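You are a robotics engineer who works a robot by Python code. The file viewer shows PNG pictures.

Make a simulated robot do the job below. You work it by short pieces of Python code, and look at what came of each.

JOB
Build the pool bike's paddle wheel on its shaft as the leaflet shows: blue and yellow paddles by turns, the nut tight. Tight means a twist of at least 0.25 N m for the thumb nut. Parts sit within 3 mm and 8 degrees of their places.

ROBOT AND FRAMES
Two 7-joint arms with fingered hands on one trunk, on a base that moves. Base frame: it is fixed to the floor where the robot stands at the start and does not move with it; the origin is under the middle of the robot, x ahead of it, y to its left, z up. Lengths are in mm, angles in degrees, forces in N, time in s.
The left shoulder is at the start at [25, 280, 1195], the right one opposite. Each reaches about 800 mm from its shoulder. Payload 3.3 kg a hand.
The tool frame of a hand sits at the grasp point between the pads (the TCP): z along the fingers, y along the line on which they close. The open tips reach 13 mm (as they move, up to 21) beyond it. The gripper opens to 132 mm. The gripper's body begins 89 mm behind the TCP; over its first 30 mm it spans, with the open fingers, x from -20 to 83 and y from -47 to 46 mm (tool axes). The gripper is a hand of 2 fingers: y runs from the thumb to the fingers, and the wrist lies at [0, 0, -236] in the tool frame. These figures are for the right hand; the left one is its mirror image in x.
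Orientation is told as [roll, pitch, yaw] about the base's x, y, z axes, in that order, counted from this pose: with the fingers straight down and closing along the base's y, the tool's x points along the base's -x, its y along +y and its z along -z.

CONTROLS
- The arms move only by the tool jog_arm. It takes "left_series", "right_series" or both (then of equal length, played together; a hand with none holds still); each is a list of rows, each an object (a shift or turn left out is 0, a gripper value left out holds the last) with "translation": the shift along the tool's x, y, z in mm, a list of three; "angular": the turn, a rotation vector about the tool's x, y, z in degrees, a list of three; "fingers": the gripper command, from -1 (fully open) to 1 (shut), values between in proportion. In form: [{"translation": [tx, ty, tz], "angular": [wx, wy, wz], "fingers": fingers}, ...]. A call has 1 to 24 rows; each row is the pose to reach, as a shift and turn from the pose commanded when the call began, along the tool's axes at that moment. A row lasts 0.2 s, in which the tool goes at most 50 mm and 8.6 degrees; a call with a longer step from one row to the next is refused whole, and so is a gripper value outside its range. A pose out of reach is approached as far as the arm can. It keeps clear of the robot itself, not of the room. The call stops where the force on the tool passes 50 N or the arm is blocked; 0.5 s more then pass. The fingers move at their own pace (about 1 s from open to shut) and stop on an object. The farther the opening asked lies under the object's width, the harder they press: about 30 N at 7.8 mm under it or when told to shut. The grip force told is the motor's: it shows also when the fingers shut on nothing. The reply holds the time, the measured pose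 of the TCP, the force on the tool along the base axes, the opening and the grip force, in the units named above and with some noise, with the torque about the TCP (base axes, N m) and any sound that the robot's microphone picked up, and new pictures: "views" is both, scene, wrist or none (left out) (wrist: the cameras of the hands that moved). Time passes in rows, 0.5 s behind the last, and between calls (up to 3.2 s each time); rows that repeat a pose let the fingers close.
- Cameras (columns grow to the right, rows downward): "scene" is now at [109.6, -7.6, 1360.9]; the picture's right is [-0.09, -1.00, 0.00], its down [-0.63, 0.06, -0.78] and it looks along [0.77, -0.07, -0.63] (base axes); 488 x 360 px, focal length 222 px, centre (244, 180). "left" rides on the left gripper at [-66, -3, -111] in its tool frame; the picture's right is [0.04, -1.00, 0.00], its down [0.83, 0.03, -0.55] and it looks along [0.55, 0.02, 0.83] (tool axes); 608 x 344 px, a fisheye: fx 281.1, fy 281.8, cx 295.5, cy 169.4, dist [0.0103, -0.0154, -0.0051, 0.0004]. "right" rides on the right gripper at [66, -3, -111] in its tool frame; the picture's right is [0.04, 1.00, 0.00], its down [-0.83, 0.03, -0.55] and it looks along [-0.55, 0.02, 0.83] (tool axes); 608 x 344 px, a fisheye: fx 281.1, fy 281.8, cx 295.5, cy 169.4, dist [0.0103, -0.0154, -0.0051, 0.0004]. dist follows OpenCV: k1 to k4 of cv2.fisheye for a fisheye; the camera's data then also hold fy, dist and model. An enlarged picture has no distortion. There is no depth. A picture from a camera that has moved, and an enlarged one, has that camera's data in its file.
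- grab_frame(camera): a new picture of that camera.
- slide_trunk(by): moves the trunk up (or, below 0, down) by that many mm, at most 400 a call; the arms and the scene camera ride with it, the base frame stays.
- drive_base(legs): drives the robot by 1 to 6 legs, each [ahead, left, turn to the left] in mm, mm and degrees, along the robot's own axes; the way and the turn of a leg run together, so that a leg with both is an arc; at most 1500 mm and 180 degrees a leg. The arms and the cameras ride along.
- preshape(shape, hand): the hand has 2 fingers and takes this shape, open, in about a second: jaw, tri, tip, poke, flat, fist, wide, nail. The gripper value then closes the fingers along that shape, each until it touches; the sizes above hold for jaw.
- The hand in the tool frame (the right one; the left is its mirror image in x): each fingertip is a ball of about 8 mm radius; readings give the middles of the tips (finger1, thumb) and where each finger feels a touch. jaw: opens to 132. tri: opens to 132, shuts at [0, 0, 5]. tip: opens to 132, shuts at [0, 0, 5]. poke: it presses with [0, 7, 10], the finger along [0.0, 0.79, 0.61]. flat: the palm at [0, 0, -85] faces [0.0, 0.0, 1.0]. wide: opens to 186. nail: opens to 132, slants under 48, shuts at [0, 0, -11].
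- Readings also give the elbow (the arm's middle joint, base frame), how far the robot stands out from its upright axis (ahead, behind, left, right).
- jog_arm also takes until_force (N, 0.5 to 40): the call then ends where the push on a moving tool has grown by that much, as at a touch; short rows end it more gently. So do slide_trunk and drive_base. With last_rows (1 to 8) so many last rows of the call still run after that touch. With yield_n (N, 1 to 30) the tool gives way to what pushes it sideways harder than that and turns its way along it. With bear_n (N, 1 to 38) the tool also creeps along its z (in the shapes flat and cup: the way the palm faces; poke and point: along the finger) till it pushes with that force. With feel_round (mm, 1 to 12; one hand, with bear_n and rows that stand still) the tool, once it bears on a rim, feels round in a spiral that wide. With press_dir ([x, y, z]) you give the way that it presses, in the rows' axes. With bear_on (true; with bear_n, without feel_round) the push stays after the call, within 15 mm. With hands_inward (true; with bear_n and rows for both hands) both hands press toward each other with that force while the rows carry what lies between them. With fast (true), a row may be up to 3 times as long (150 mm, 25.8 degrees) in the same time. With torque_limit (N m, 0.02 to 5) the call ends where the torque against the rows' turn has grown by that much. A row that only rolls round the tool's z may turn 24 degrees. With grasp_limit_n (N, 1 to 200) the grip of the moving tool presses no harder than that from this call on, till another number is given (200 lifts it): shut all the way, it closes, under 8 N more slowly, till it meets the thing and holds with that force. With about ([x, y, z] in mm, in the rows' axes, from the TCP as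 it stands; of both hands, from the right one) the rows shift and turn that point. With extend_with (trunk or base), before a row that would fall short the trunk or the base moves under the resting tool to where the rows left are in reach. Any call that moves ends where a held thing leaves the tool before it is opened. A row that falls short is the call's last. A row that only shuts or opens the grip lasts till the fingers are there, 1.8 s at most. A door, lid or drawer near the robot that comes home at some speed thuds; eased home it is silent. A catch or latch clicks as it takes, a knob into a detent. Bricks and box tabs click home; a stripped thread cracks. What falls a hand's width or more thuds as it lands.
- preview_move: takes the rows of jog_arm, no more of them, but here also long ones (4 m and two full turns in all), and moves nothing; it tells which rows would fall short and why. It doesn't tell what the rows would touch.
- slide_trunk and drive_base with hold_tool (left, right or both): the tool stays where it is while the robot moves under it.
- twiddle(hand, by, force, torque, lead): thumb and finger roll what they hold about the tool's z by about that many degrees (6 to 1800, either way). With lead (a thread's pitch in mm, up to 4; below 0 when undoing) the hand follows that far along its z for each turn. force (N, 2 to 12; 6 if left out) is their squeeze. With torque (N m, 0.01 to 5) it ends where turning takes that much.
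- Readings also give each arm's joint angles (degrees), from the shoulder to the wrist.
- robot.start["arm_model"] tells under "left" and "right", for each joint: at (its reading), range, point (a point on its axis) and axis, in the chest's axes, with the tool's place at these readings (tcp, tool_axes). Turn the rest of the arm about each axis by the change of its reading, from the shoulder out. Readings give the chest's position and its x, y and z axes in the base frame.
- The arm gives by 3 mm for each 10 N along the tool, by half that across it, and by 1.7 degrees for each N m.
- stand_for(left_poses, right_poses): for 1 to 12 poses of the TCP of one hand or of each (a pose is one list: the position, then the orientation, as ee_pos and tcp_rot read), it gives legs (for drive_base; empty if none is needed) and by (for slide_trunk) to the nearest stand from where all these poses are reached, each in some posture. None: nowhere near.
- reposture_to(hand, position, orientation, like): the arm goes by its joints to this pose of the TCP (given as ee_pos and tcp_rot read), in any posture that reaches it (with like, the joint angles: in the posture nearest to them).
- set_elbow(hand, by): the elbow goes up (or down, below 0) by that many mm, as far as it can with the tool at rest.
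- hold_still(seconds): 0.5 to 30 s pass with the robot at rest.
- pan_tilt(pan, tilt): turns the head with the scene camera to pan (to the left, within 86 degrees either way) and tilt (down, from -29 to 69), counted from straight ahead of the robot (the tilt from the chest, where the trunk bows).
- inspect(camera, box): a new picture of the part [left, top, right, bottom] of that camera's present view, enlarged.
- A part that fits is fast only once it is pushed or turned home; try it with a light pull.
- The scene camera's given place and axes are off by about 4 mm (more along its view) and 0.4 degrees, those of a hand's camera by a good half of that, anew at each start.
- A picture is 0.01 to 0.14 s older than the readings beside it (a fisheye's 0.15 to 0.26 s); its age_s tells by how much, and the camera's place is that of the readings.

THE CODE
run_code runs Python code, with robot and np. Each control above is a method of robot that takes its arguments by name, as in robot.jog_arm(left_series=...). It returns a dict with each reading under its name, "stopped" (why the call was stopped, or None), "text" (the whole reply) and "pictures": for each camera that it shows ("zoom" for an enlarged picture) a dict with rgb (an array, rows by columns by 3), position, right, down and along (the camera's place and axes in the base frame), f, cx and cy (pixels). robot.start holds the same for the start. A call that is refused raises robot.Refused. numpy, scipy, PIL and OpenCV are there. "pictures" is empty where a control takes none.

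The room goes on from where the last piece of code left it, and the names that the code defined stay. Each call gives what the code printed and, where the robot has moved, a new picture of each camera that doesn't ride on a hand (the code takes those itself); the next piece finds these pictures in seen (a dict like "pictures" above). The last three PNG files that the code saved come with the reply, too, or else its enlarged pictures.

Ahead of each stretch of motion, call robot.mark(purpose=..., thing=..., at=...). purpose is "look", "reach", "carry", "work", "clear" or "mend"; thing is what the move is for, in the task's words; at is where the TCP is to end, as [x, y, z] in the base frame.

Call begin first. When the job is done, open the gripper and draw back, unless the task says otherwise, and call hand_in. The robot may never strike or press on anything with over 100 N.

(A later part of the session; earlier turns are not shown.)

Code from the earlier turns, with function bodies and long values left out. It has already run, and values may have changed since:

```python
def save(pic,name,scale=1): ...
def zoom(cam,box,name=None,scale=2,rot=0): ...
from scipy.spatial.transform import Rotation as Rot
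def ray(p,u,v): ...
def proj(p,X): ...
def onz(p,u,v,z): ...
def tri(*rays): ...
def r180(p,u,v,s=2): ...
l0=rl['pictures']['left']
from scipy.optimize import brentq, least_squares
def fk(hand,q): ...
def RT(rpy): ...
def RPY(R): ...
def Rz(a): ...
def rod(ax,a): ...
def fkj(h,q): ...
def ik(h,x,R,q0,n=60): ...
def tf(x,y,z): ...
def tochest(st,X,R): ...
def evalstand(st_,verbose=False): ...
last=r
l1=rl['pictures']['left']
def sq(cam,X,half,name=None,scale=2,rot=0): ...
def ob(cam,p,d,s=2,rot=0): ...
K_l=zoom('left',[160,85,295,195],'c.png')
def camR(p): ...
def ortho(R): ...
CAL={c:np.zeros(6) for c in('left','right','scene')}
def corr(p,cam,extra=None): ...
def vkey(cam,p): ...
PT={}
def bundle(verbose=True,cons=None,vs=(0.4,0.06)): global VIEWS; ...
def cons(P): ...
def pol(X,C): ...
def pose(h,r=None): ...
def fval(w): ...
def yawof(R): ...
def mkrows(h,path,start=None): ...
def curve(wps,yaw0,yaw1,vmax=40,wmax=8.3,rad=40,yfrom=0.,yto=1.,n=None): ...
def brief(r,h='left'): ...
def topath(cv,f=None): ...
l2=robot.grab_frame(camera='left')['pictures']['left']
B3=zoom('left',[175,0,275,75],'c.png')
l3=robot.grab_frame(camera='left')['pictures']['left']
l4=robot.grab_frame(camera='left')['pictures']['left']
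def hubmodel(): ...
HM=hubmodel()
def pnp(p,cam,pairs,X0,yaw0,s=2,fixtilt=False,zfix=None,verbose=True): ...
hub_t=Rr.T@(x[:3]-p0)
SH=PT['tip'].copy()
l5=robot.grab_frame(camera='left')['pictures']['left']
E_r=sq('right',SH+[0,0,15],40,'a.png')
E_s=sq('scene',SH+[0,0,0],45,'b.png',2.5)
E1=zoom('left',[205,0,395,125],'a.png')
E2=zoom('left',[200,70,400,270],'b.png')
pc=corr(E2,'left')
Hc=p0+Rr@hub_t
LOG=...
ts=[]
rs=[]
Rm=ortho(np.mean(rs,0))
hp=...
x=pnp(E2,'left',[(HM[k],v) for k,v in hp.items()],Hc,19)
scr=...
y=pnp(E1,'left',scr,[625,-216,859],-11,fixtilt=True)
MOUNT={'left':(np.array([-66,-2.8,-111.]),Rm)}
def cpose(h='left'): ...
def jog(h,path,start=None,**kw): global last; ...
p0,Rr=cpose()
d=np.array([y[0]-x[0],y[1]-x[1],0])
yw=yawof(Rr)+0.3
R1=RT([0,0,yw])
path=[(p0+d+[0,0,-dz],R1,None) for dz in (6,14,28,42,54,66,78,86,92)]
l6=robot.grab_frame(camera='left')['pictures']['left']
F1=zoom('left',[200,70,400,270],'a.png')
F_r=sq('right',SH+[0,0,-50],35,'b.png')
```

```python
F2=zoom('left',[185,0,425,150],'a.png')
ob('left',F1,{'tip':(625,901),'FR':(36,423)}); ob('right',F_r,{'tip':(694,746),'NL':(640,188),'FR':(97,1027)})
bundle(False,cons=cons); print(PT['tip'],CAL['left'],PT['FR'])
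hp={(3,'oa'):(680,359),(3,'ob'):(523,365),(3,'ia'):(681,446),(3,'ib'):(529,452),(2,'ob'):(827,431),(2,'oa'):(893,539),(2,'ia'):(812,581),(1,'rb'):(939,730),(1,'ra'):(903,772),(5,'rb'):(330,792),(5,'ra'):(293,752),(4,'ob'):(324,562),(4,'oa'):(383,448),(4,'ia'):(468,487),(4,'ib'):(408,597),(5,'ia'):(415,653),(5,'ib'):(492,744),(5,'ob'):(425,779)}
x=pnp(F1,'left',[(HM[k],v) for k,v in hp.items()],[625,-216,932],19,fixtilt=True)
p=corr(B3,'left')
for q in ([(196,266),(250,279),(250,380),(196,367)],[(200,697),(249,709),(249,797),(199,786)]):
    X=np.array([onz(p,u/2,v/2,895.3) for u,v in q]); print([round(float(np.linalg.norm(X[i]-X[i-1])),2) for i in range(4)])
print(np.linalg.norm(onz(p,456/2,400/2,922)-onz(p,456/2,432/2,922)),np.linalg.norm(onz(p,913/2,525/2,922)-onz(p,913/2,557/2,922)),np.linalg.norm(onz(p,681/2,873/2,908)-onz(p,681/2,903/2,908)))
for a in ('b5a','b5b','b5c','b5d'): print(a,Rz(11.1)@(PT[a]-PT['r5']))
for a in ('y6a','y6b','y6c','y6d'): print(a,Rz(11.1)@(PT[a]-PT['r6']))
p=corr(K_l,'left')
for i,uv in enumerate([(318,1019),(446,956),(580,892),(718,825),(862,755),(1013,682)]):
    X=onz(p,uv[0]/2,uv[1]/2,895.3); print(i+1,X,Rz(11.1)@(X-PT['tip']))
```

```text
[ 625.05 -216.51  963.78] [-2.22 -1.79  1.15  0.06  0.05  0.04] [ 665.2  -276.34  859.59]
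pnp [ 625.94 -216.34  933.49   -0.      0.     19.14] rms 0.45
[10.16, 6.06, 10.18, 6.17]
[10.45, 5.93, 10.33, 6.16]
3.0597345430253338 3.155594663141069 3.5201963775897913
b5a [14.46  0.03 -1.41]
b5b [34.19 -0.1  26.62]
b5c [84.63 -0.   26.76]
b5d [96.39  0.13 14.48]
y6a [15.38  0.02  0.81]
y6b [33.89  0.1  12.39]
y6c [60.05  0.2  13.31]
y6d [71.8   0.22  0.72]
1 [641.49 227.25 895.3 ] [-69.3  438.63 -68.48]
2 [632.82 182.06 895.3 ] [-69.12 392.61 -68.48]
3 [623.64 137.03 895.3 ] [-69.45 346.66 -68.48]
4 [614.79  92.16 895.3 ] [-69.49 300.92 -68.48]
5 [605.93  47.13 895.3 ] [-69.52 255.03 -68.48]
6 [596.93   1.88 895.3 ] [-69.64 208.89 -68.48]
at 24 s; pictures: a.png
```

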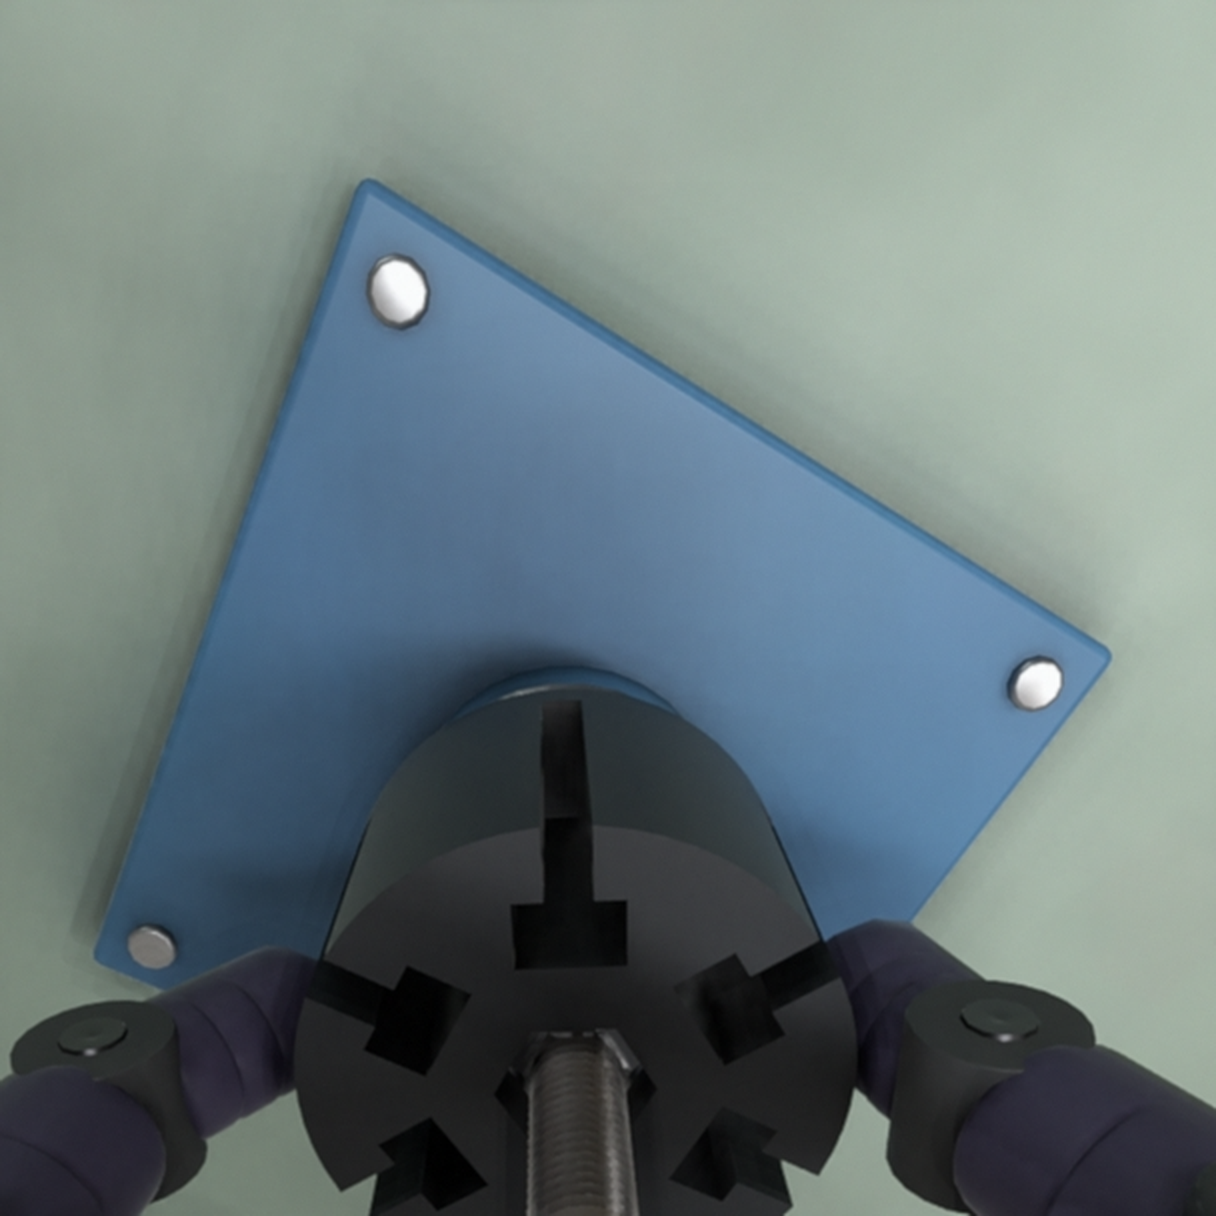

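```python
ob('left',F2,{'NR':(399,292),'NL':(1036,684),'FR':(151,947)}); bundle(False,cons=cons); print(PT['tip'],CAL['left'],PT['FR'])
def tool_ray(p,u,v,h='left'):
    o,d=ray(corr(p,h),u,v); t,Rm_=MOUNT[h]; R=ortho(camR(p))@Rm_.T; P=np.array(p['position'])-R@t
    return R.T@(o-P),R.T@d
def on_tx(p,u,v,x,h='left'):
    o,d=tool_ray(p,u,v,h); return o+d*(x-o[0])/d[0]
for nm,p,L in [('52',l4,[(378,320),(797,312),(290,417),(930,397)]),('82',l3,[(330,328),(848,310),(260,430),(955,405)]),('132',l1,[(285,335),(905,308),(258,430),(938,398)])]:
    for xx in (-9,-11,-13): print(nm,xx,[on_tx(p,u/2,v/2,xx)[1:].round(1) for u,v in L])
# joints seen from the right camera while holding the hub
o=corr(E_r,'right')
for a,b in [((343,951),(378,320)),((424,1037),(290,417))]:
    X,e=tri(ray(o,a[0]/2,a[1]/2),ray(corr(l5,'left'),b[0]/2,b[1]/2)); print(RT([0.07,-0.06,-161.35]).T@(X-[622.67,-216.81,1012.34]),e)
print(on_tx(F1,1052/2,540/2,-9),on_tx(F1,1180/2,520/2,-10),on_tx(F2,905/2,1030/2,-9),on_tx(F2,1094/2,1030/2,-9))
```

```text
[ 625.02 -216.5   963.86] [-2.16 -1.79  1.18  0.06  0.04  0.05] [ 665.18 -276.32  859.68]
52 -9 [array([ 47.2, -11.2]), array([-40.6, -14.2]), array([ 54.4, -42.8]), array([-57.3, -43.5])]
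52 -11 [array([ 45.6, -14.6]), array([-39.3, -17.5]), array([ 52.5, -45.1]), array([-55.3, -45.7])]
52 -13 [array([ 43.9, -18. ]), array([-37.9, -20.7]), array([ 50.6, -47.4]), array([-53.4, -48. ])]
82 -9 [array([ 58.1, -13.6]), array([-52.5, -13.9]), array([ 59.3, -46.4]), array([-61.4, -46.2])]
82 -11 [array([ 56.1, -16.9]), array([-50.7, -17.2]), array([ 57.2, -48.6]), array([-59.3, -48.3])]
82 -13 [array([ 54. , -20.2]), array([-48.9, -20.5]), array([ 55.2, -50.7]), array([-57.2, -50.5])]
132 -9 [array([ 69. , -15.6]), array([-67.1, -13.6]), array([ 59.7, -46.4]), array([-58.8, -43.9])]
132 -11 [array([ 66.6, -18.8]), array([-64.8, -16.9]), array([ 57.7, -48.6]), array([-56.8, -46.2])]
132 -13 [array([ 64.2, -22.1]), array([-62.5, -20.2]), array([ 55.6, -50.8]), array([-54.8, -48.4])]
[-8.43 47.82 -9.94] [0.1769866253368884, 0.1769866253368556]
[ -9.5   53.87 -43.55] [0.10529170881131084, 0.10529170881128816]
[ -9.   -31.53 -15.48] [-10.   -40.38 -15.06] [ -9.   -32.01 -14.78] [ -9.   -49.35 -16.  ]
at 24 s; pictures: none, as the robot has not moved
```

```python
TY=-11.1; ex=Rz(TY)@np.array([1.,0,0]); ey=Rz(TY)@np.array([0,1.,0]); ez=np.array([0,0,1.])
print(PT['r5'],PT['r6'],PT['b5c'])
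ROOT={i:PT['r5']+ey*46*(5-i) for i in range(1,7)}
def grasp_pt(i,u,dz): return ROOT[i]+ex*u+ez*dz+ey*(-0.5)
G=grasp_pt(5,38,19); print(G)
p0,Rr=cpose(); y0=yawof(Rr)%360
robot.mark(purpose='clear',thing='hub',at=[float(p0[0]),float(p0[1]),1000.])
path=[(p0,Rr,fval(70))]
cv=curve([p0,[p0[0],p0[1],1015],[G[0],G[1],1000],G],y0,180+TY,rad=[45,55],vmax=36,yfrom=0.25,yto=0.75)
for p,yw in cv:
    far=np.linalg.norm((p-p0)[:2])>25
    path.append((p,RT([0,0,yw]),fval(18) if far else fval(70)))
for p,R,f in path: print(p,round(yawof(R),1),round(f,2))
robot.mark(purpose='reach',thing='blue paddle',at=[float(v) for v in G])
r=jog('left',path)
l7=robot.grab_frame(camera='left')['pictures']['left']; save(l7,'l.png',2)
G1=zoom('left',[200,20,400,220],'a.png')
```

```text
[605.6   47.97 896.08] [596.58   2.83 895.49] [688.65  31.66 922.82]
[642.8   40.16 915.08]
[ 625.74 -216.82  924.25] -160.8 -0.06
[ 625.74 -216.82  938.9 ] -160.8 -0.06
[ 625.74 -216.82  958.6 ] -160.8 -0.06
[ 625.81 -215.7   982.48] -160.8 -0.06
[ 626.7  -202.42 1005.6 ] -161.9 -0.06
[ 628.6  -173.69 1012.4 ] -165.9 0.73
[ 630.72 -141.73 1010.62] -169.9 0.73
[ 632.92 -108.61 1008.68] -174.0 0.73
[ 635.15  -75.11 1006.73] -178.0 0.73
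[ 637.34  -41.99 1004.8 ] 178.0 0.73
[ 639.46  -10.05 1002.71] 173.9 0.73
[641.35  18.36 993.73] 169.9 0.73
[642.48  35.34 972.78] 168.9 0.73
[642.78  39.95 949.43] 168.9 0.73
[642.8   40.16 929.74] 168.9 0.73
[642.8   40.16 915.08] 168.9 0.73
t 29.0 stopped: None | pos [644.7, 40.1, 912.6] rot [0.3, -0.1, 169.1] F [-0.3, -0.2, 0.3] T [0.0, -0.03, -0.02] w 17.9 gf 0.0 tips [[0.0, 17.4, 4.8], [0.9, -17.6, 4.4]] q [91.6, 61.6, -125.1, 130.4, -62.2, -20.8, 89.3] chest [247.8, -103.3, 1324.7]
   >> left joints allow a turn about the tool's z of: [260.0, -80.0]
   cpose [642.32  38.97 913.35] [  0.3   -0.06 168.97]  target [642.8   40.16 915.08] [  0.    0.  168.9]
at 29 s; pictures: scene, l.png, a.png
```

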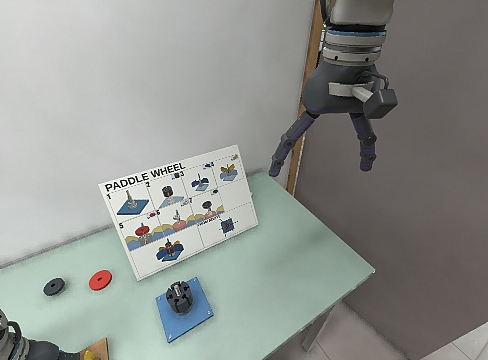

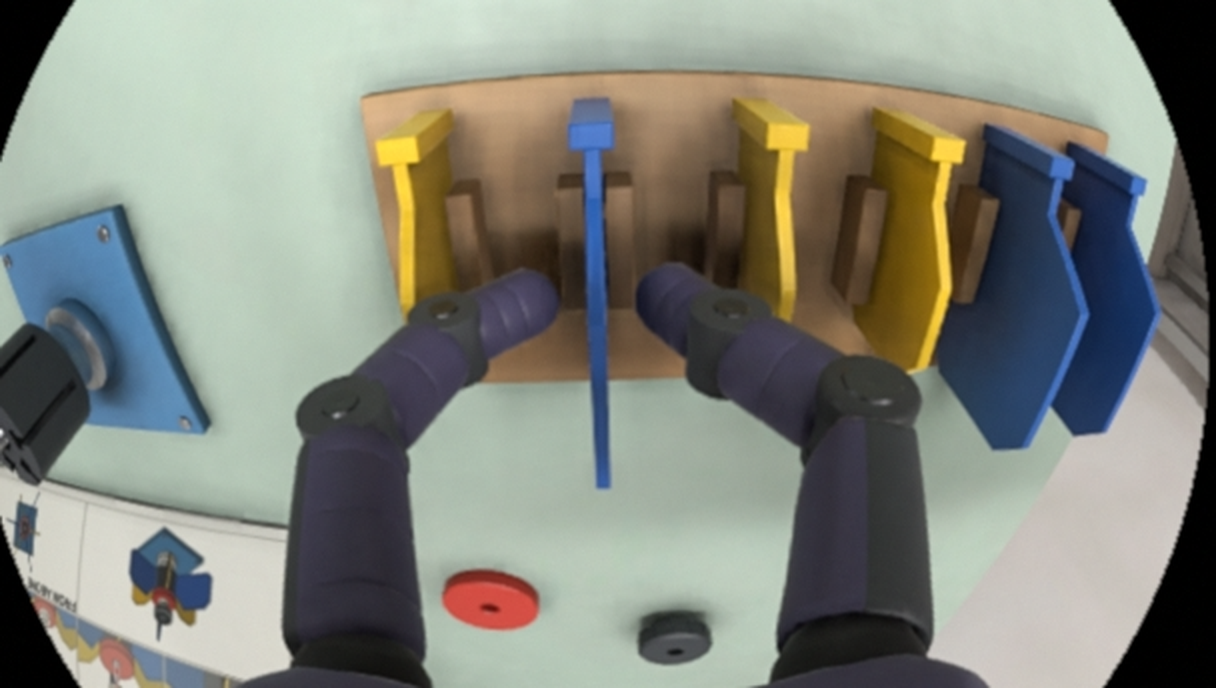

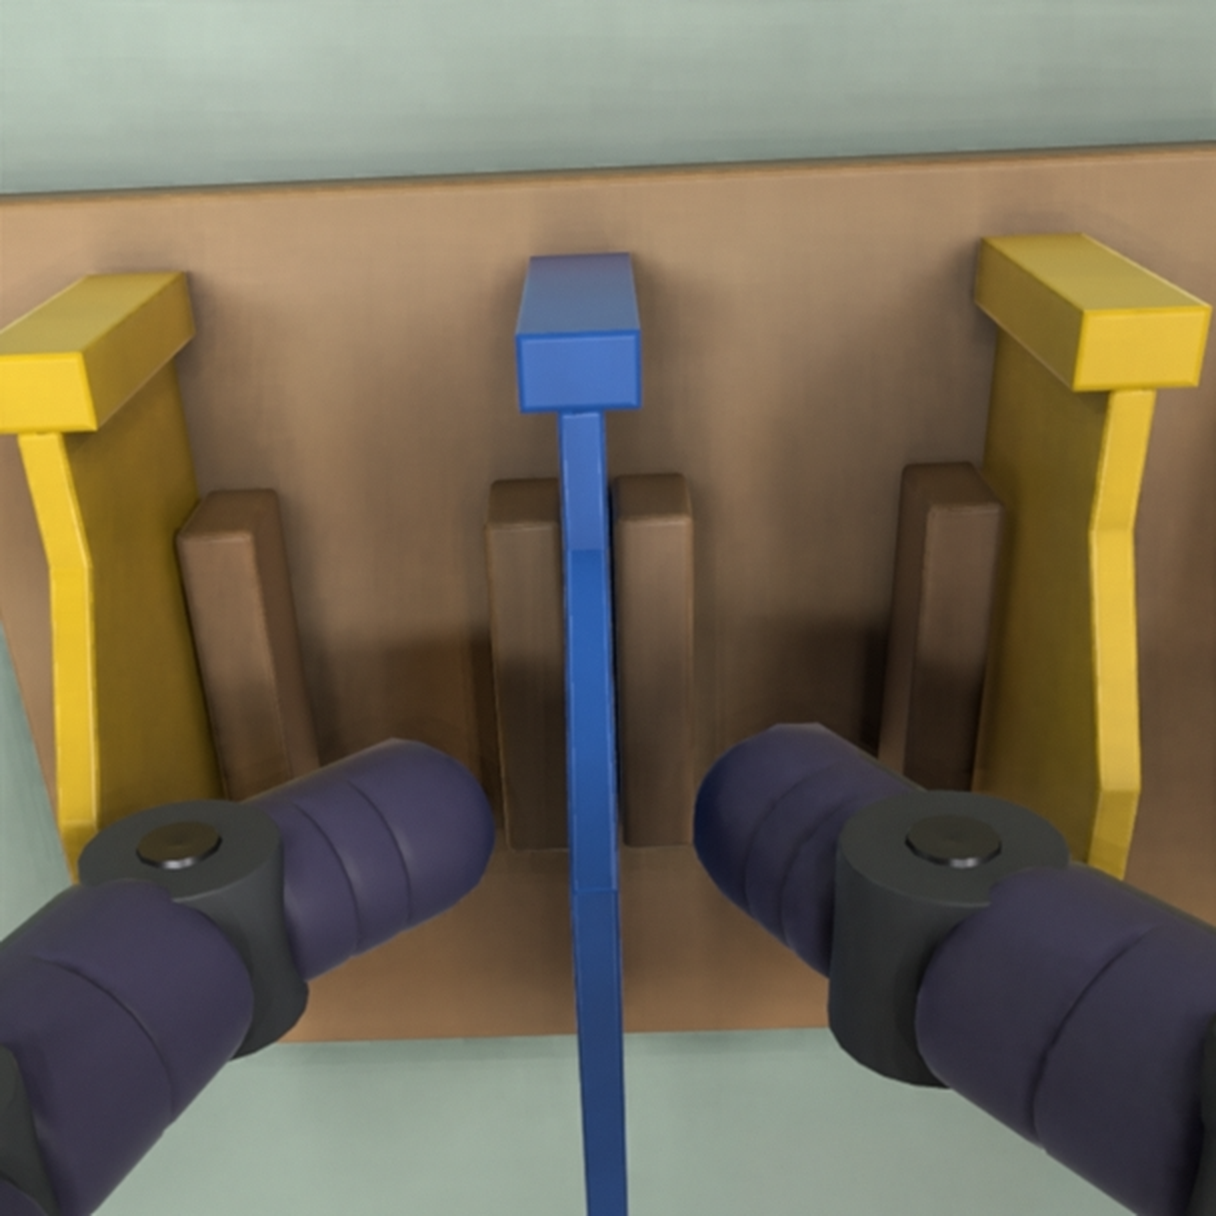

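```python
p=corr(G1,'left')
def tb(X): return Rz(-TY)@(X-PT['r5'])
zt=PT['r5'][2]
for uv in [(516,333),(641,329),(641,409),(520,413),(567,551),(609,549)]: print(tb(onz(p,uv[0]/2,uv[1]/2,zt)))
for z in (38,39,40,41): print(z,[tb(onz(p,u/2,v/2,zt-z)) for u,v in [(531,257),(630,253)]])
print([tb(onz(p,u/2,v/2,zt+26.7)) for u,v in [(574,891),(617,890)]])
for uv in [(1084,311),(1212,306),(1198,386),(1073,391)]: print(tb(onz(p,uv[0]/2,uv[1]/2,zt)))
G2=zoom('left',[190,35,410,255],'b.png')
robot.mark(purpose='reach',thing='blue paddle',at=[float(v) for v in G])
r=robot.jog_arm(left_series=[{'fingers':1.0}],grasp_limit_n=25); last=r; brief(r); print(cpose()[0],RPY(cpose()[1]))
G3=zoom('left',[190,35,410,255],'c.png')
```

```text
[-3.31 -7.16  0.  ]
[-3.22  3.    0.  ]
[3.11 2.9  0.  ]
[ 3.04 -7.23  0.  ]
[15.05 -3.82  0.  ]
[15.01 -0.12  0.  ]
38 [array([ -2.91,  -7.12, -38.  ]), array([ -2.89,   3.07, -38.  ])]
39 [array([ -2.76,  -7.16, -39.  ]), array([ -2.73,   3.09, -39.  ])]
40 [array([ -2.6,  -7.2, -40. ]), array([ -2.57,   3.12, -40.  ])]
41 [array([ -2.44,  -7.24, -41.  ]), array([ -2.41,   3.14, -41.  ])]
[array([33.65, -3.81, 26.7 ]), array([33.68, -0.38, 26.7 ])]
[-3.18 38.69  0.  ]
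[-3.15 48.9   0.  ]
[ 3.07 48.97  0.  ]
[ 3.06 38.71  0.  ]
t 30.2 stopped: None | pos [644.7, 40.0, 912.5] rot [0.3, -0.1, 169.1] F [0.5, -0.5, 0.5] T [-0.05, -0.01, 0.02] w 0.5 gf 24.7 tips [[0.0, 5.9, 4.8], [0.3, -8.2, 3.5]] q [91.6, 61.6, -125.1, 130.4, -62.2, -20.8, 89.3] chest [247.8, -103.3, 1324.7]
   >> left_mean force: [0.0, -0.18, -0.13]
   >> left_touch: [[0.4, 1.7, 5.1], [-1.1, -2.4, 3.8]]
   >> left joints allow a turn about the tool's z of: [260.0, -80.0]
[642.41  38.85 913.35] [  0.32  -0.06 168.98]
at 30 s; pictures: scene, b.png, c.png
```

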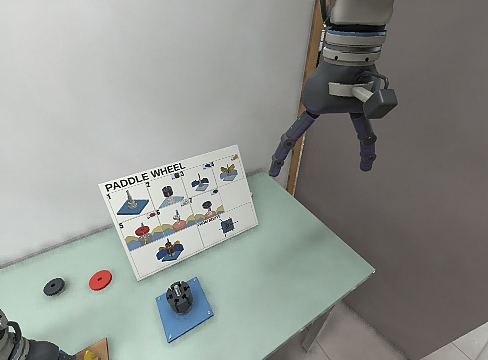

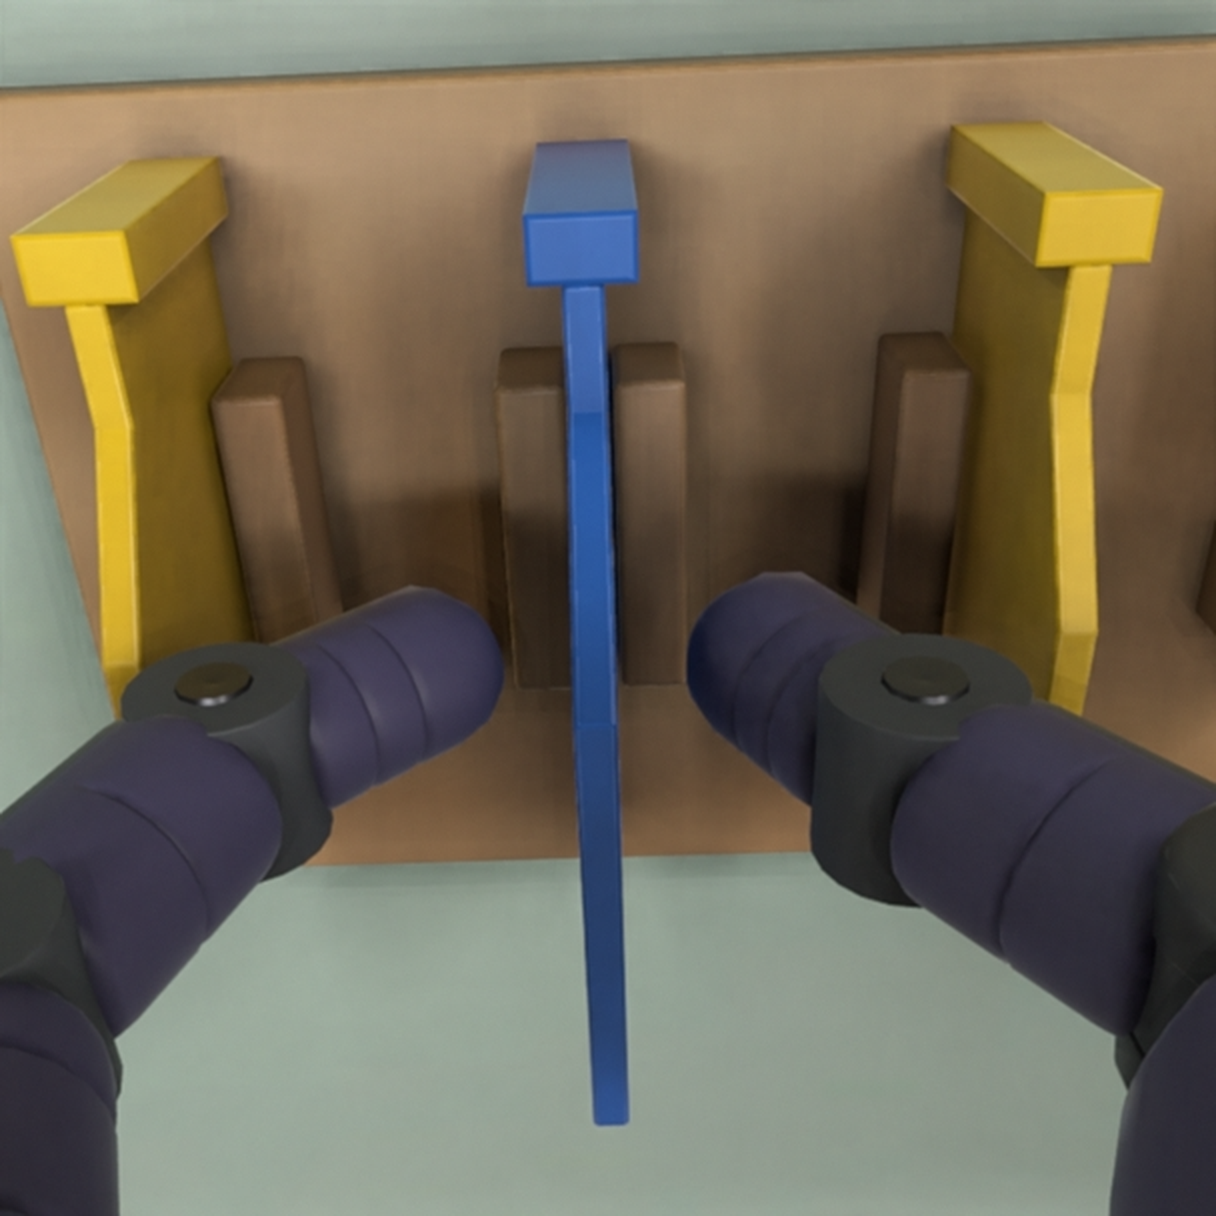

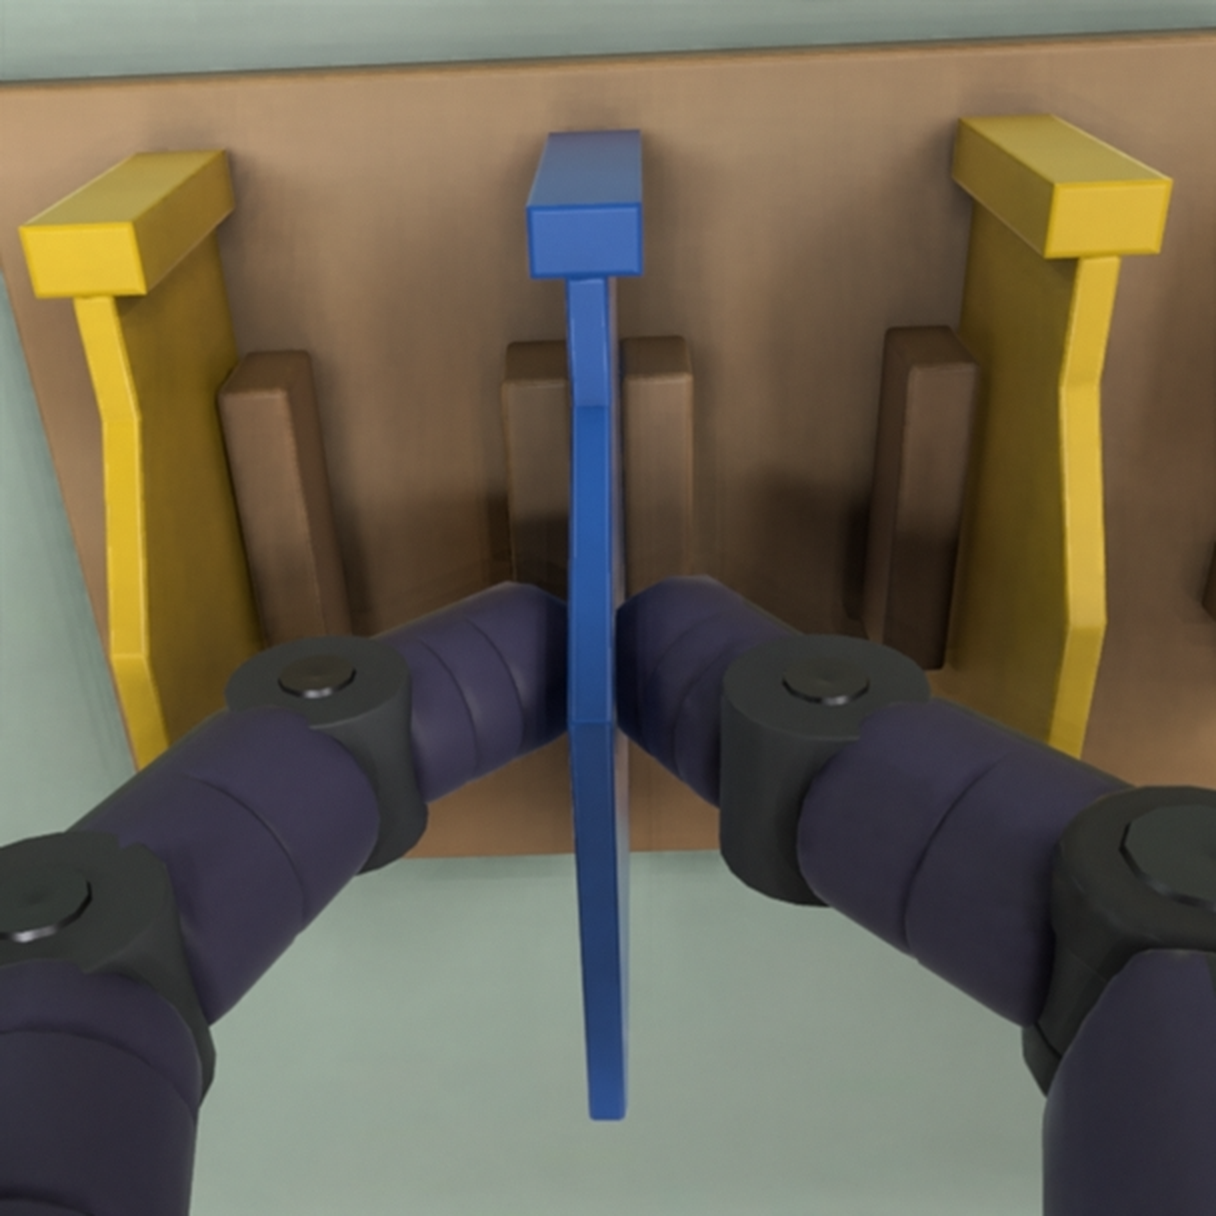

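```python
for nm,P_,L in [('G2',G2,[(1044,192),(1163,187),(1151,263),(1035,267),(12,236),(126,231),(138,303),(28,306)]),('G3',G3,[(1054,184),(1173,179),(1161,253),(1045,258),(21,228),(135,223),(147,294),(37,298)])]:
    p=corr(P_,'left'); X=np.array([tb(onz(p,u/2,v/2,zt)) for u,v in L]); print(nm,P_['position'],P_['along'],P_['age_s'],X[:4].mean(0),X[4:].mean(0))
print(G1['position'],G1['along'],G1['age_s'])
p=corr(G2,'left')
print([tb(onz(p,u/2,v/2,zt+26.7)) for u,v in [(577,727),(616,726),(593,1125),(629,1124)]])
print([tb(onz(p,u/2,v/2,zt)) for u,v in [(523,214),(638,210),(638,283),(527,287)]])
print(np.array(G2['along'])*1000,np.array(G3['along'])*1000,np.array(G2['right'])*1000,np.array(G3['right'])*1000)
```

```text
G2 [ 578.3   54.9 1024.4] [ 0.54 -0.13 -0.83] 0.188 [-0.06 43.78  0.  ] [ -0.09 -47.95   0.  ]
G3 [ 578.4   54.8 1024.4] [ 0.54 -0.13 -0.83] 0.183 [-0.67 44.42  0.  ] [ -0.64 -47.09   0.  ]
[ 578.3   54.9 1024.4] [ 0.54 -0.13 -0.83] 0.188
[array([33.74, -3.79, 26.7 ]), array([33.76, -0.39, 26.7 ]), array([84.4 , -4.17, 26.7 ]), array([84.38, -0.29, 26.7 ])]
[array([-3.24, -7.19,  0.  ]), array([-3.18,  2.98,  0.  ]), array([3.1 , 2.87, 0.  ]), array([ 3.06, -7.23,  0.  ])]
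[ 535.9 -132.3 -833.8] [ 535.9 -132.5 -833.8] [231.7 972.8  -5.4] [231.5 972.8  -5.7]
at 30 s; pictures: none, as the robot has not moved
```

```python
p=corr(G3,'left')
for top,bot in [((1054,184),(959,120)),((1173,179),(1053,116)),((135,223),(226,150)),((21,228),(134,154))]:
    T_=onz(p,top[0]/2,top[1]/2,zt); f=lambda h: (onz(p,bot[0]/2,bot[1]/2,zt-h)-T_)@ey
    h=brentq(f,20,60); print(h,(onz(p,bot[0]/2,bot[1]/2,zt-h)-T_)@ex)
RH=39.0
def pmodel(col):
    c=(84.4,26.7) if col=='b' else (60.0,12.6); b=(33.8,c[1])
    return {'til':(-3.13,-5.07,0),'tir':(-3.13,5.07,0),'tor':(3.13,5.07,0),'tol':(3.13,-5.07,0),'bl':(-3.13,-5.07,-RH),'br':(-3.13,5.07,-RH),
            'nl':(15.0,-1.75,0),'nr':(15.0,1.75,0),'sl':(b[0],-1.75,b[1]),'sr':(b[0],1.75,b[1]),'el':(c[0],-1.8,c[1]),'er':(c[0],1.8,c[1])}
def padfit(P_,col,d,X0,yaw0,**kw):
    M=pmodel(col); return pnp(P_,'left',[(np.array(M[k]),v) for k,v in d.items()],X0,yaw0,**kw)
x=padfit(G2,'b',dict(til=(523,214),tir=(638,210),tor=(638,283),tol=(527,287),bl=(537,143),br=(627,139),sl=(577,727),sr=(616,726),el=(593,1125),er=(629,1124)),ROOT[5],TY)
x=padfit(G3,'b',dict(til=(527,206),tir=(643,203),tor=(643,274),tol=(531,278),bl=(550,133),br=(641,130),sl=(571,723),sr=(611,722),el=(590,1120),er=(625,1119)),ROOT[5],TY)
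```

```text
36.13519248336915 0.16151720822306714
36.32423935593634 0.19834545927583552
36.35861929712539 -0.016361473427025118
36.111454768221634 -0.07128832685955104
pnp [605.26  45.88 895.76  -0.05  -0.32 -11.18] rms 0.41
pnp [604.68  46.28 896.18   1.68   0.06 -11.15] rms 0.49
at 30 s; pictures: none, as the robot has not moved
```

```python
RH=36.3
def Rxyz(a): return Rot.from_euler('xyz',a,degrees=True).as_matrix()
def in_tool(x):
    p0,Rr=cpose(); return Rr.T@(x[:3]-p0),Rr.T@Rxyz(x[3:])
x=padfit(G3,'b',dict(til=(527,206),tir=(643,203),tor=(643,274),tol=(531,278),bl=(550,133),br=(641,130),sl=(571,723),sr=(611,722),el=(590,1120),er=(625,1119)),ROOT[5],TY)
PTL=in_tool(x); print(PTL[0])
HUB=np.array([625.3,-216.5,933.0]); HY=19.0
def slot_tool(ang,h,PTL,hub=None):
    hub=HUB if hub is None else hub
    Rp=Rz(ang); Xp=hub+Rp@np.array([18.05,0,h])
    R=Rp@PTL[1].T; return Xp-R@PTL[0],R
def blend(cv,R0_,R1_,f=None):
    """add the tilt of R0_/R1_ to a yaw-only curve"""
    t0=Rot.from_matrix(RT([0,0,yawof(R0_)]).T@R0_).as_rotvec(); t1=Rot.from_matrix(RT([0,0,yawof(R1_)]).T@R1_).as_rotvec()
    n=len(cv); out=[]
    for k,(p,yw) in enumerate(cv):
        s=np.clip(((k+1)/n-0.25)/0.6,0,1)
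        out.append((p,RT([0,0,yw])@Rot.from_rotvec((1-s)*t0+s*t1).as_matrix(),f))
    return out
Tp,TR=slot_tool(HY,39.5+5,PTL); print(Tp,RPY(TR))
p0,Rr=cpose()
robot.mark(purpose='carry',thing='blue paddle',at=[float(Tp[0]),float(Tp[1]),float(Tp[2]-44.5)])
cv=curve([p0,[p0[0],p0[1],1010],[Tp[0],Tp[1],1035],Tp],yawof(Rr)%360,yawof(TR)%360,rad=[55,30],vmax=34,yfrom=0.27,yto=0.8)
path=blend(cv,Rr,TR); path.append(path[-1])
for p,R,f in path: print(p,RPY(R))
r=jog('left',path)
l8=robot.grab_frame(camera='left')['pictures']['left']; save(l8,'l.png',2)
J1=zoom('left',[190,0,410,250],'a.png'); J_r=sq('right',HUB+[15,0,15],35,'b.png')
```

```text
pnp [604.54  46.32 896.57   1.77   0.4  -11.12] rms 0.3
[-38.59  -0.18  16.81]
[ 678.59 -197.62  994.54] [   2.09    0.34 -160.89]
[642.41  38.85 927.26] [  0.32  -0.06 168.98]
[642.41  38.85 946.18] [  0.32  -0.06 168.98]
[642.59  37.7  969.21] [  0.32  -0.06 168.98]
[644.01  28.44 993.62] [  0.43  -0.04 169.87]
[ 647.45    5.91 1010.69] [  0.64   0.01 173.93]
[ 651.97  -23.63 1016.61] [  0.85   0.06 177.99]
[ 656.7   -54.52 1019.87] [   1.06    0.11 -177.95]
[ 661.42  -85.42 1023.14] [   1.27    0.15 -173.89]
[ 666.03 -115.49 1026.32] [   1.48    0.2  -169.82]
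[ 670.38 -143.92 1029.32] [   1.69    0.25 -165.76]
[ 674.35 -169.91 1031.98] [   1.9    0.3 -161.7]
[ 677.59 -191.11 1025.81] [   2.09    0.34 -160.89]
[ 678.57 -197.46 1008.45] [   2.09    0.34 -160.89]
[ 678.59 -197.62  994.54] [   2.09    0.34 -160.89]
[ 678.59 -197.62  994.54] [   2.09    0.34 -160.89]
t 34.0 stopped: None | pos [679.9, -196.8, 992.2] rot [2.0, 0.1, -160.9] F [0.7, 0.3, -0.9] T [-0.03, -0.04, -0.02] w 0.4 gf 24.8 tips [[0.0, 5.9, 4.8], [0.1, -6.3, 4.1]] q [100.7, 20.6, -113.3, 96.1, -68.0, 6.0, 131.0] chest [248.0, -105.7, 1327.1]
   >> left_touch: [[-0.7, 2.0, 4.1], [0.4, -2.4, 4.1]]
   >> left joints allow a turn about the tool's z of: [310.0, -40.0]
   cpose [ 677.39 -196.48  993.09] [   2.01    0.11 -161.02]  target [ 678.59 -197.62  994.54] [   2.09    0.34 -160.89]
at 34 s; pictures: scene, l.png, a.png, b.png
```

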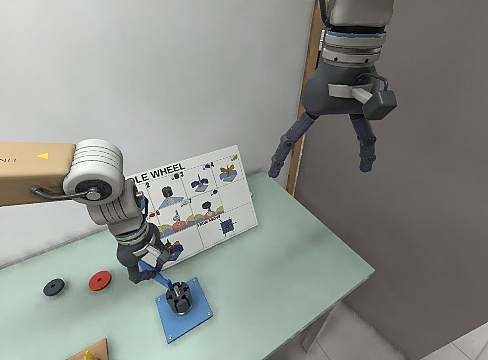

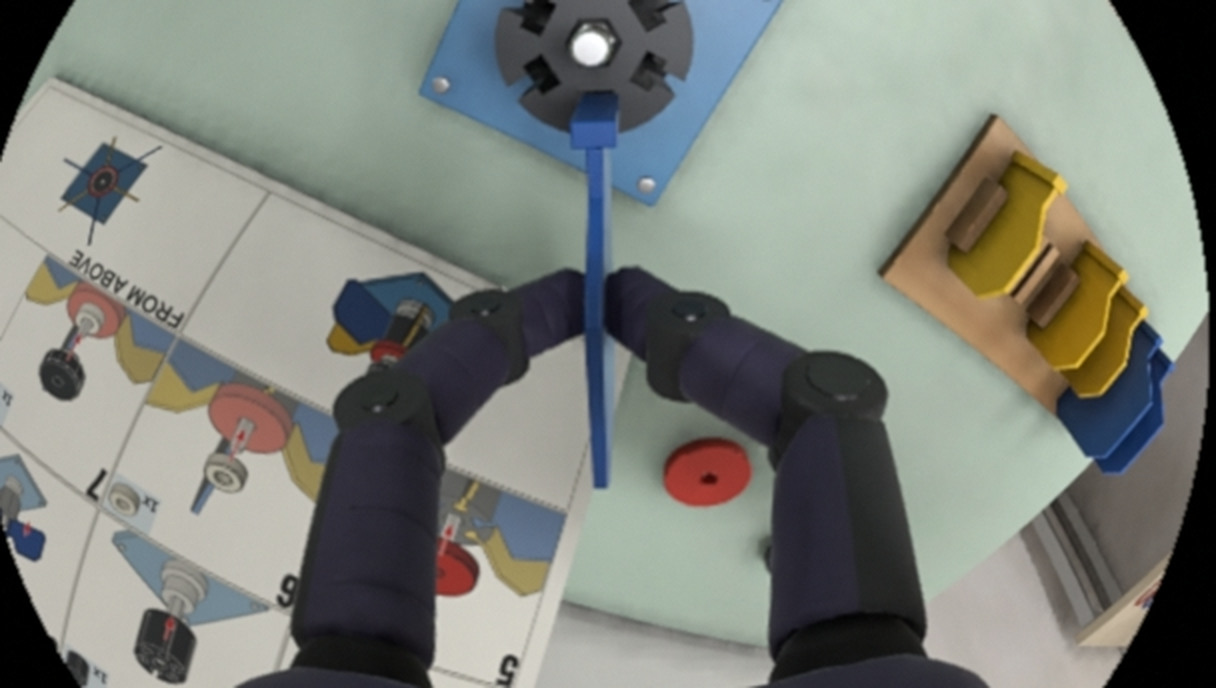

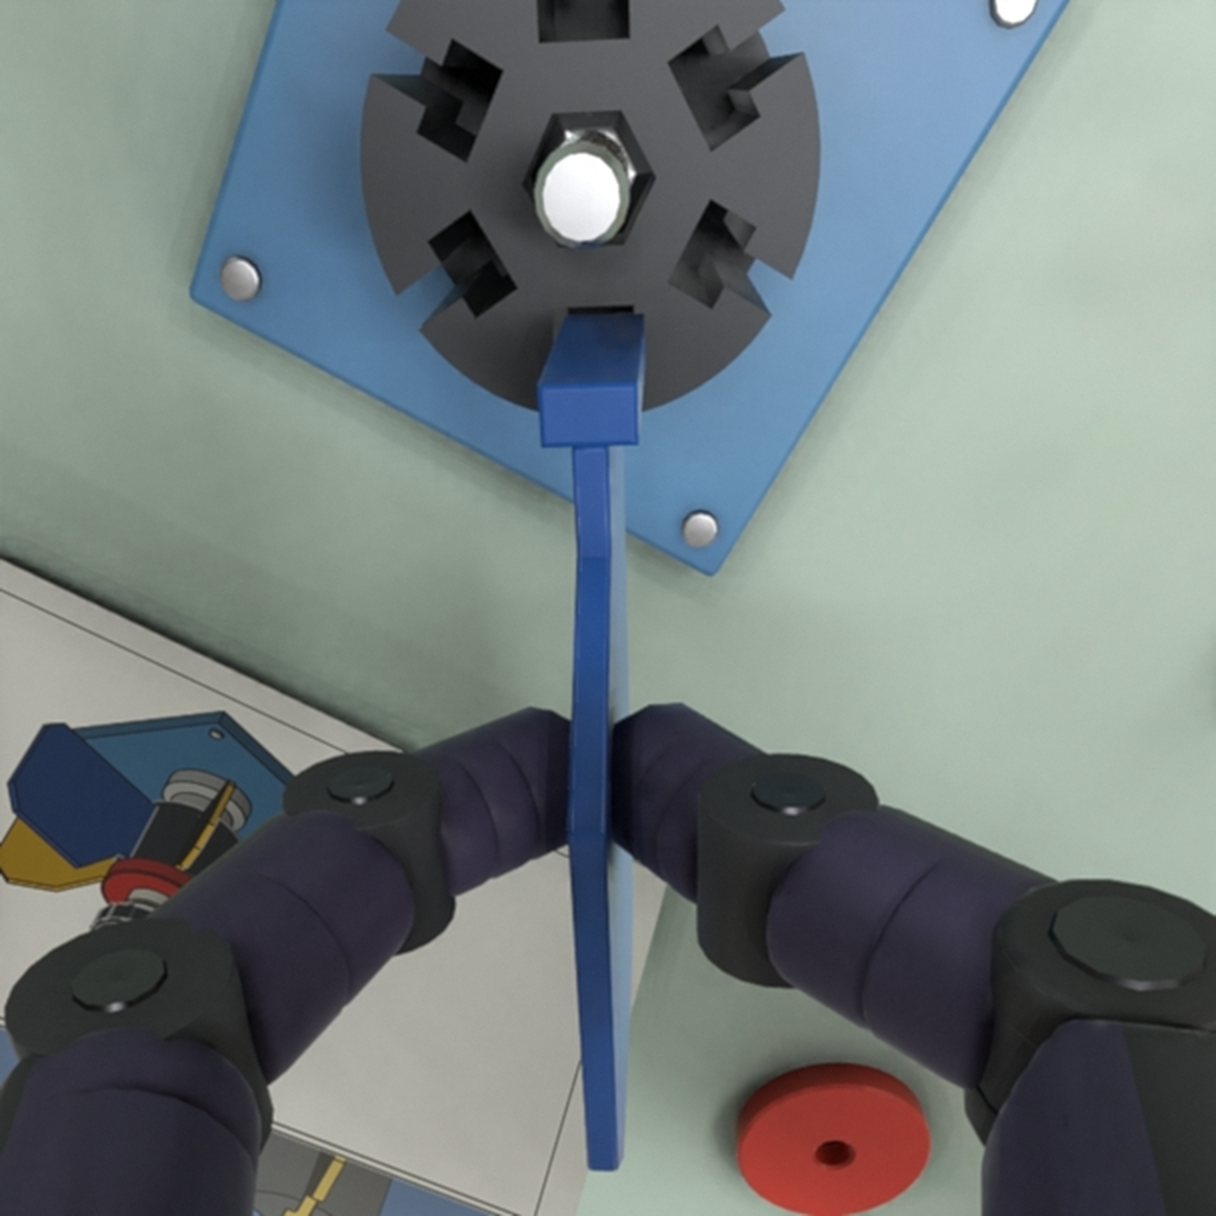

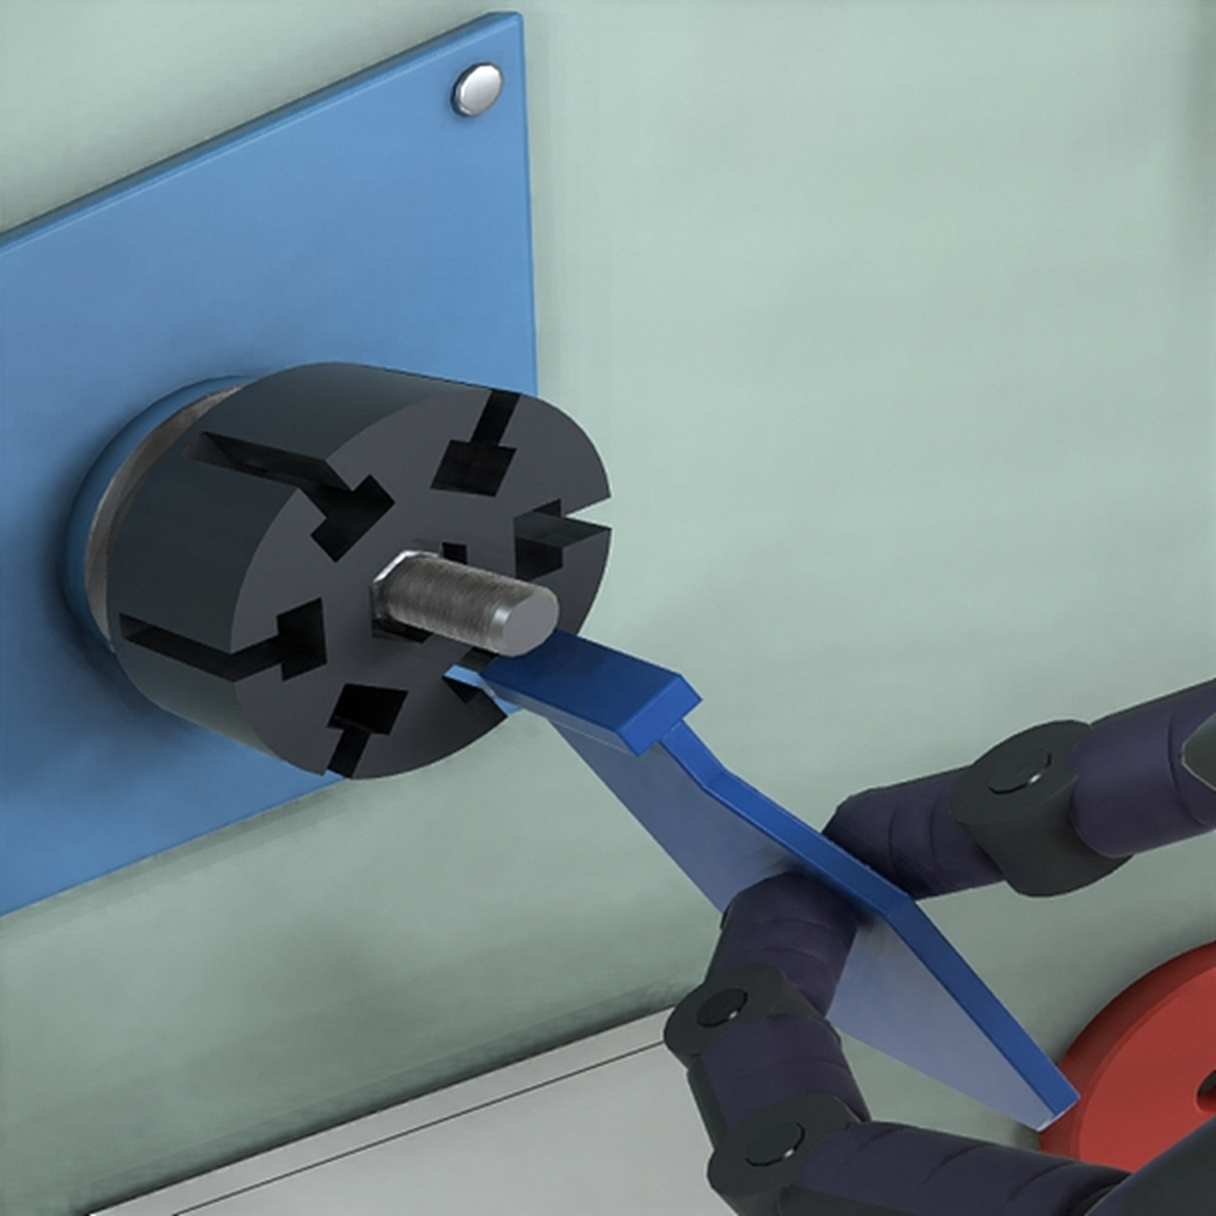

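```python
def hubfit(P_,d,ang,**kw): return pnp(P_,'left',[(HM[k],v) for k,v in d.items()],HUB,ang,fixtilt=True,**kw)
hd={(1,'ia'):(669,281),(1,'ib'):(712,201),(1,'ob'):(756,229),(1,'oa'):(713,308),(1,'rb'):(793,279),(1,'ra'):(771,315),
(2,'ia'):(712,150),(2,'ib'):(668,63),(2,'ob'):(716,26),(2,'oa'):(760,113),(2,'ra'):(805,52),(2,'rb'):(785,9),(3,'ia'):(629,38),(3,'ib'):(539,42),
(4,'ia'):(503,69),(4,'ib'):(467,161),(4,'ob'):(416,131),(4,'oa'):(453,39),(4,'rb'):(369,74),(4,'ra'):(387,31),
(5,'ia'):(470,211),(5,'ib'):(517,288),(5,'ob'):(476,318),(5,'oa'):(428,241),(5,'ra'):(397,295),(5,'rb'):(420,330),(0,'ia'):(568,308),(0,'ib'):(634,306)}
xh=hubfit(J1,hd,19)
xp=padfit(J1,'b',dict(til=(538,385),tir=(637,382),tor=(638,443),tol=(542,447),bl=(567,315),br=(644,314),sl=(568,835),sr=(604,834),el=(587,1169),er=(618,1169)),[642,-210,977],19)
def rel(xh,xp):
    Rh=Rz(xh[5]); Rp=Rxyz(xp[3:])
    top=Rh.T@(xp[:3]-xh[:3])-[18.05,0,0]; bot=Rh.T@(xp[:3]+Rp@[0,0,-RH]-xh[:3])-[18.05,0,0]
    print('root top',top,'root foot',bot,'rot',Rot.from_matrix(Rh.T@Rp).as_euler('xyz',degrees=True))
rel(xh,xp)
print('tip on z',onz(corr(J1,'left'),582/2,196/2,xh[2]+31))
J2=sq('scene',HUB+[18,6,15],22,'a.png',2.5); J3=zoom('left',[245,0,355,110],'b.png')
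```

```text
pnp [ 624.14 -215.6   931.9    -0.      0.     19.09] rms 1.17
pnp [ 641.   -209.25  977.79    1.89    1.17   19.04] rms 0.47
root top [-0.04  0.49 45.89] root foot [-0.78  1.69  9.62] rot [ 1.89  1.17 -0.06]
tip on z [ 623.58 -215.68  962.9 ]
at 34 s; pictures: a.png, b.png
```

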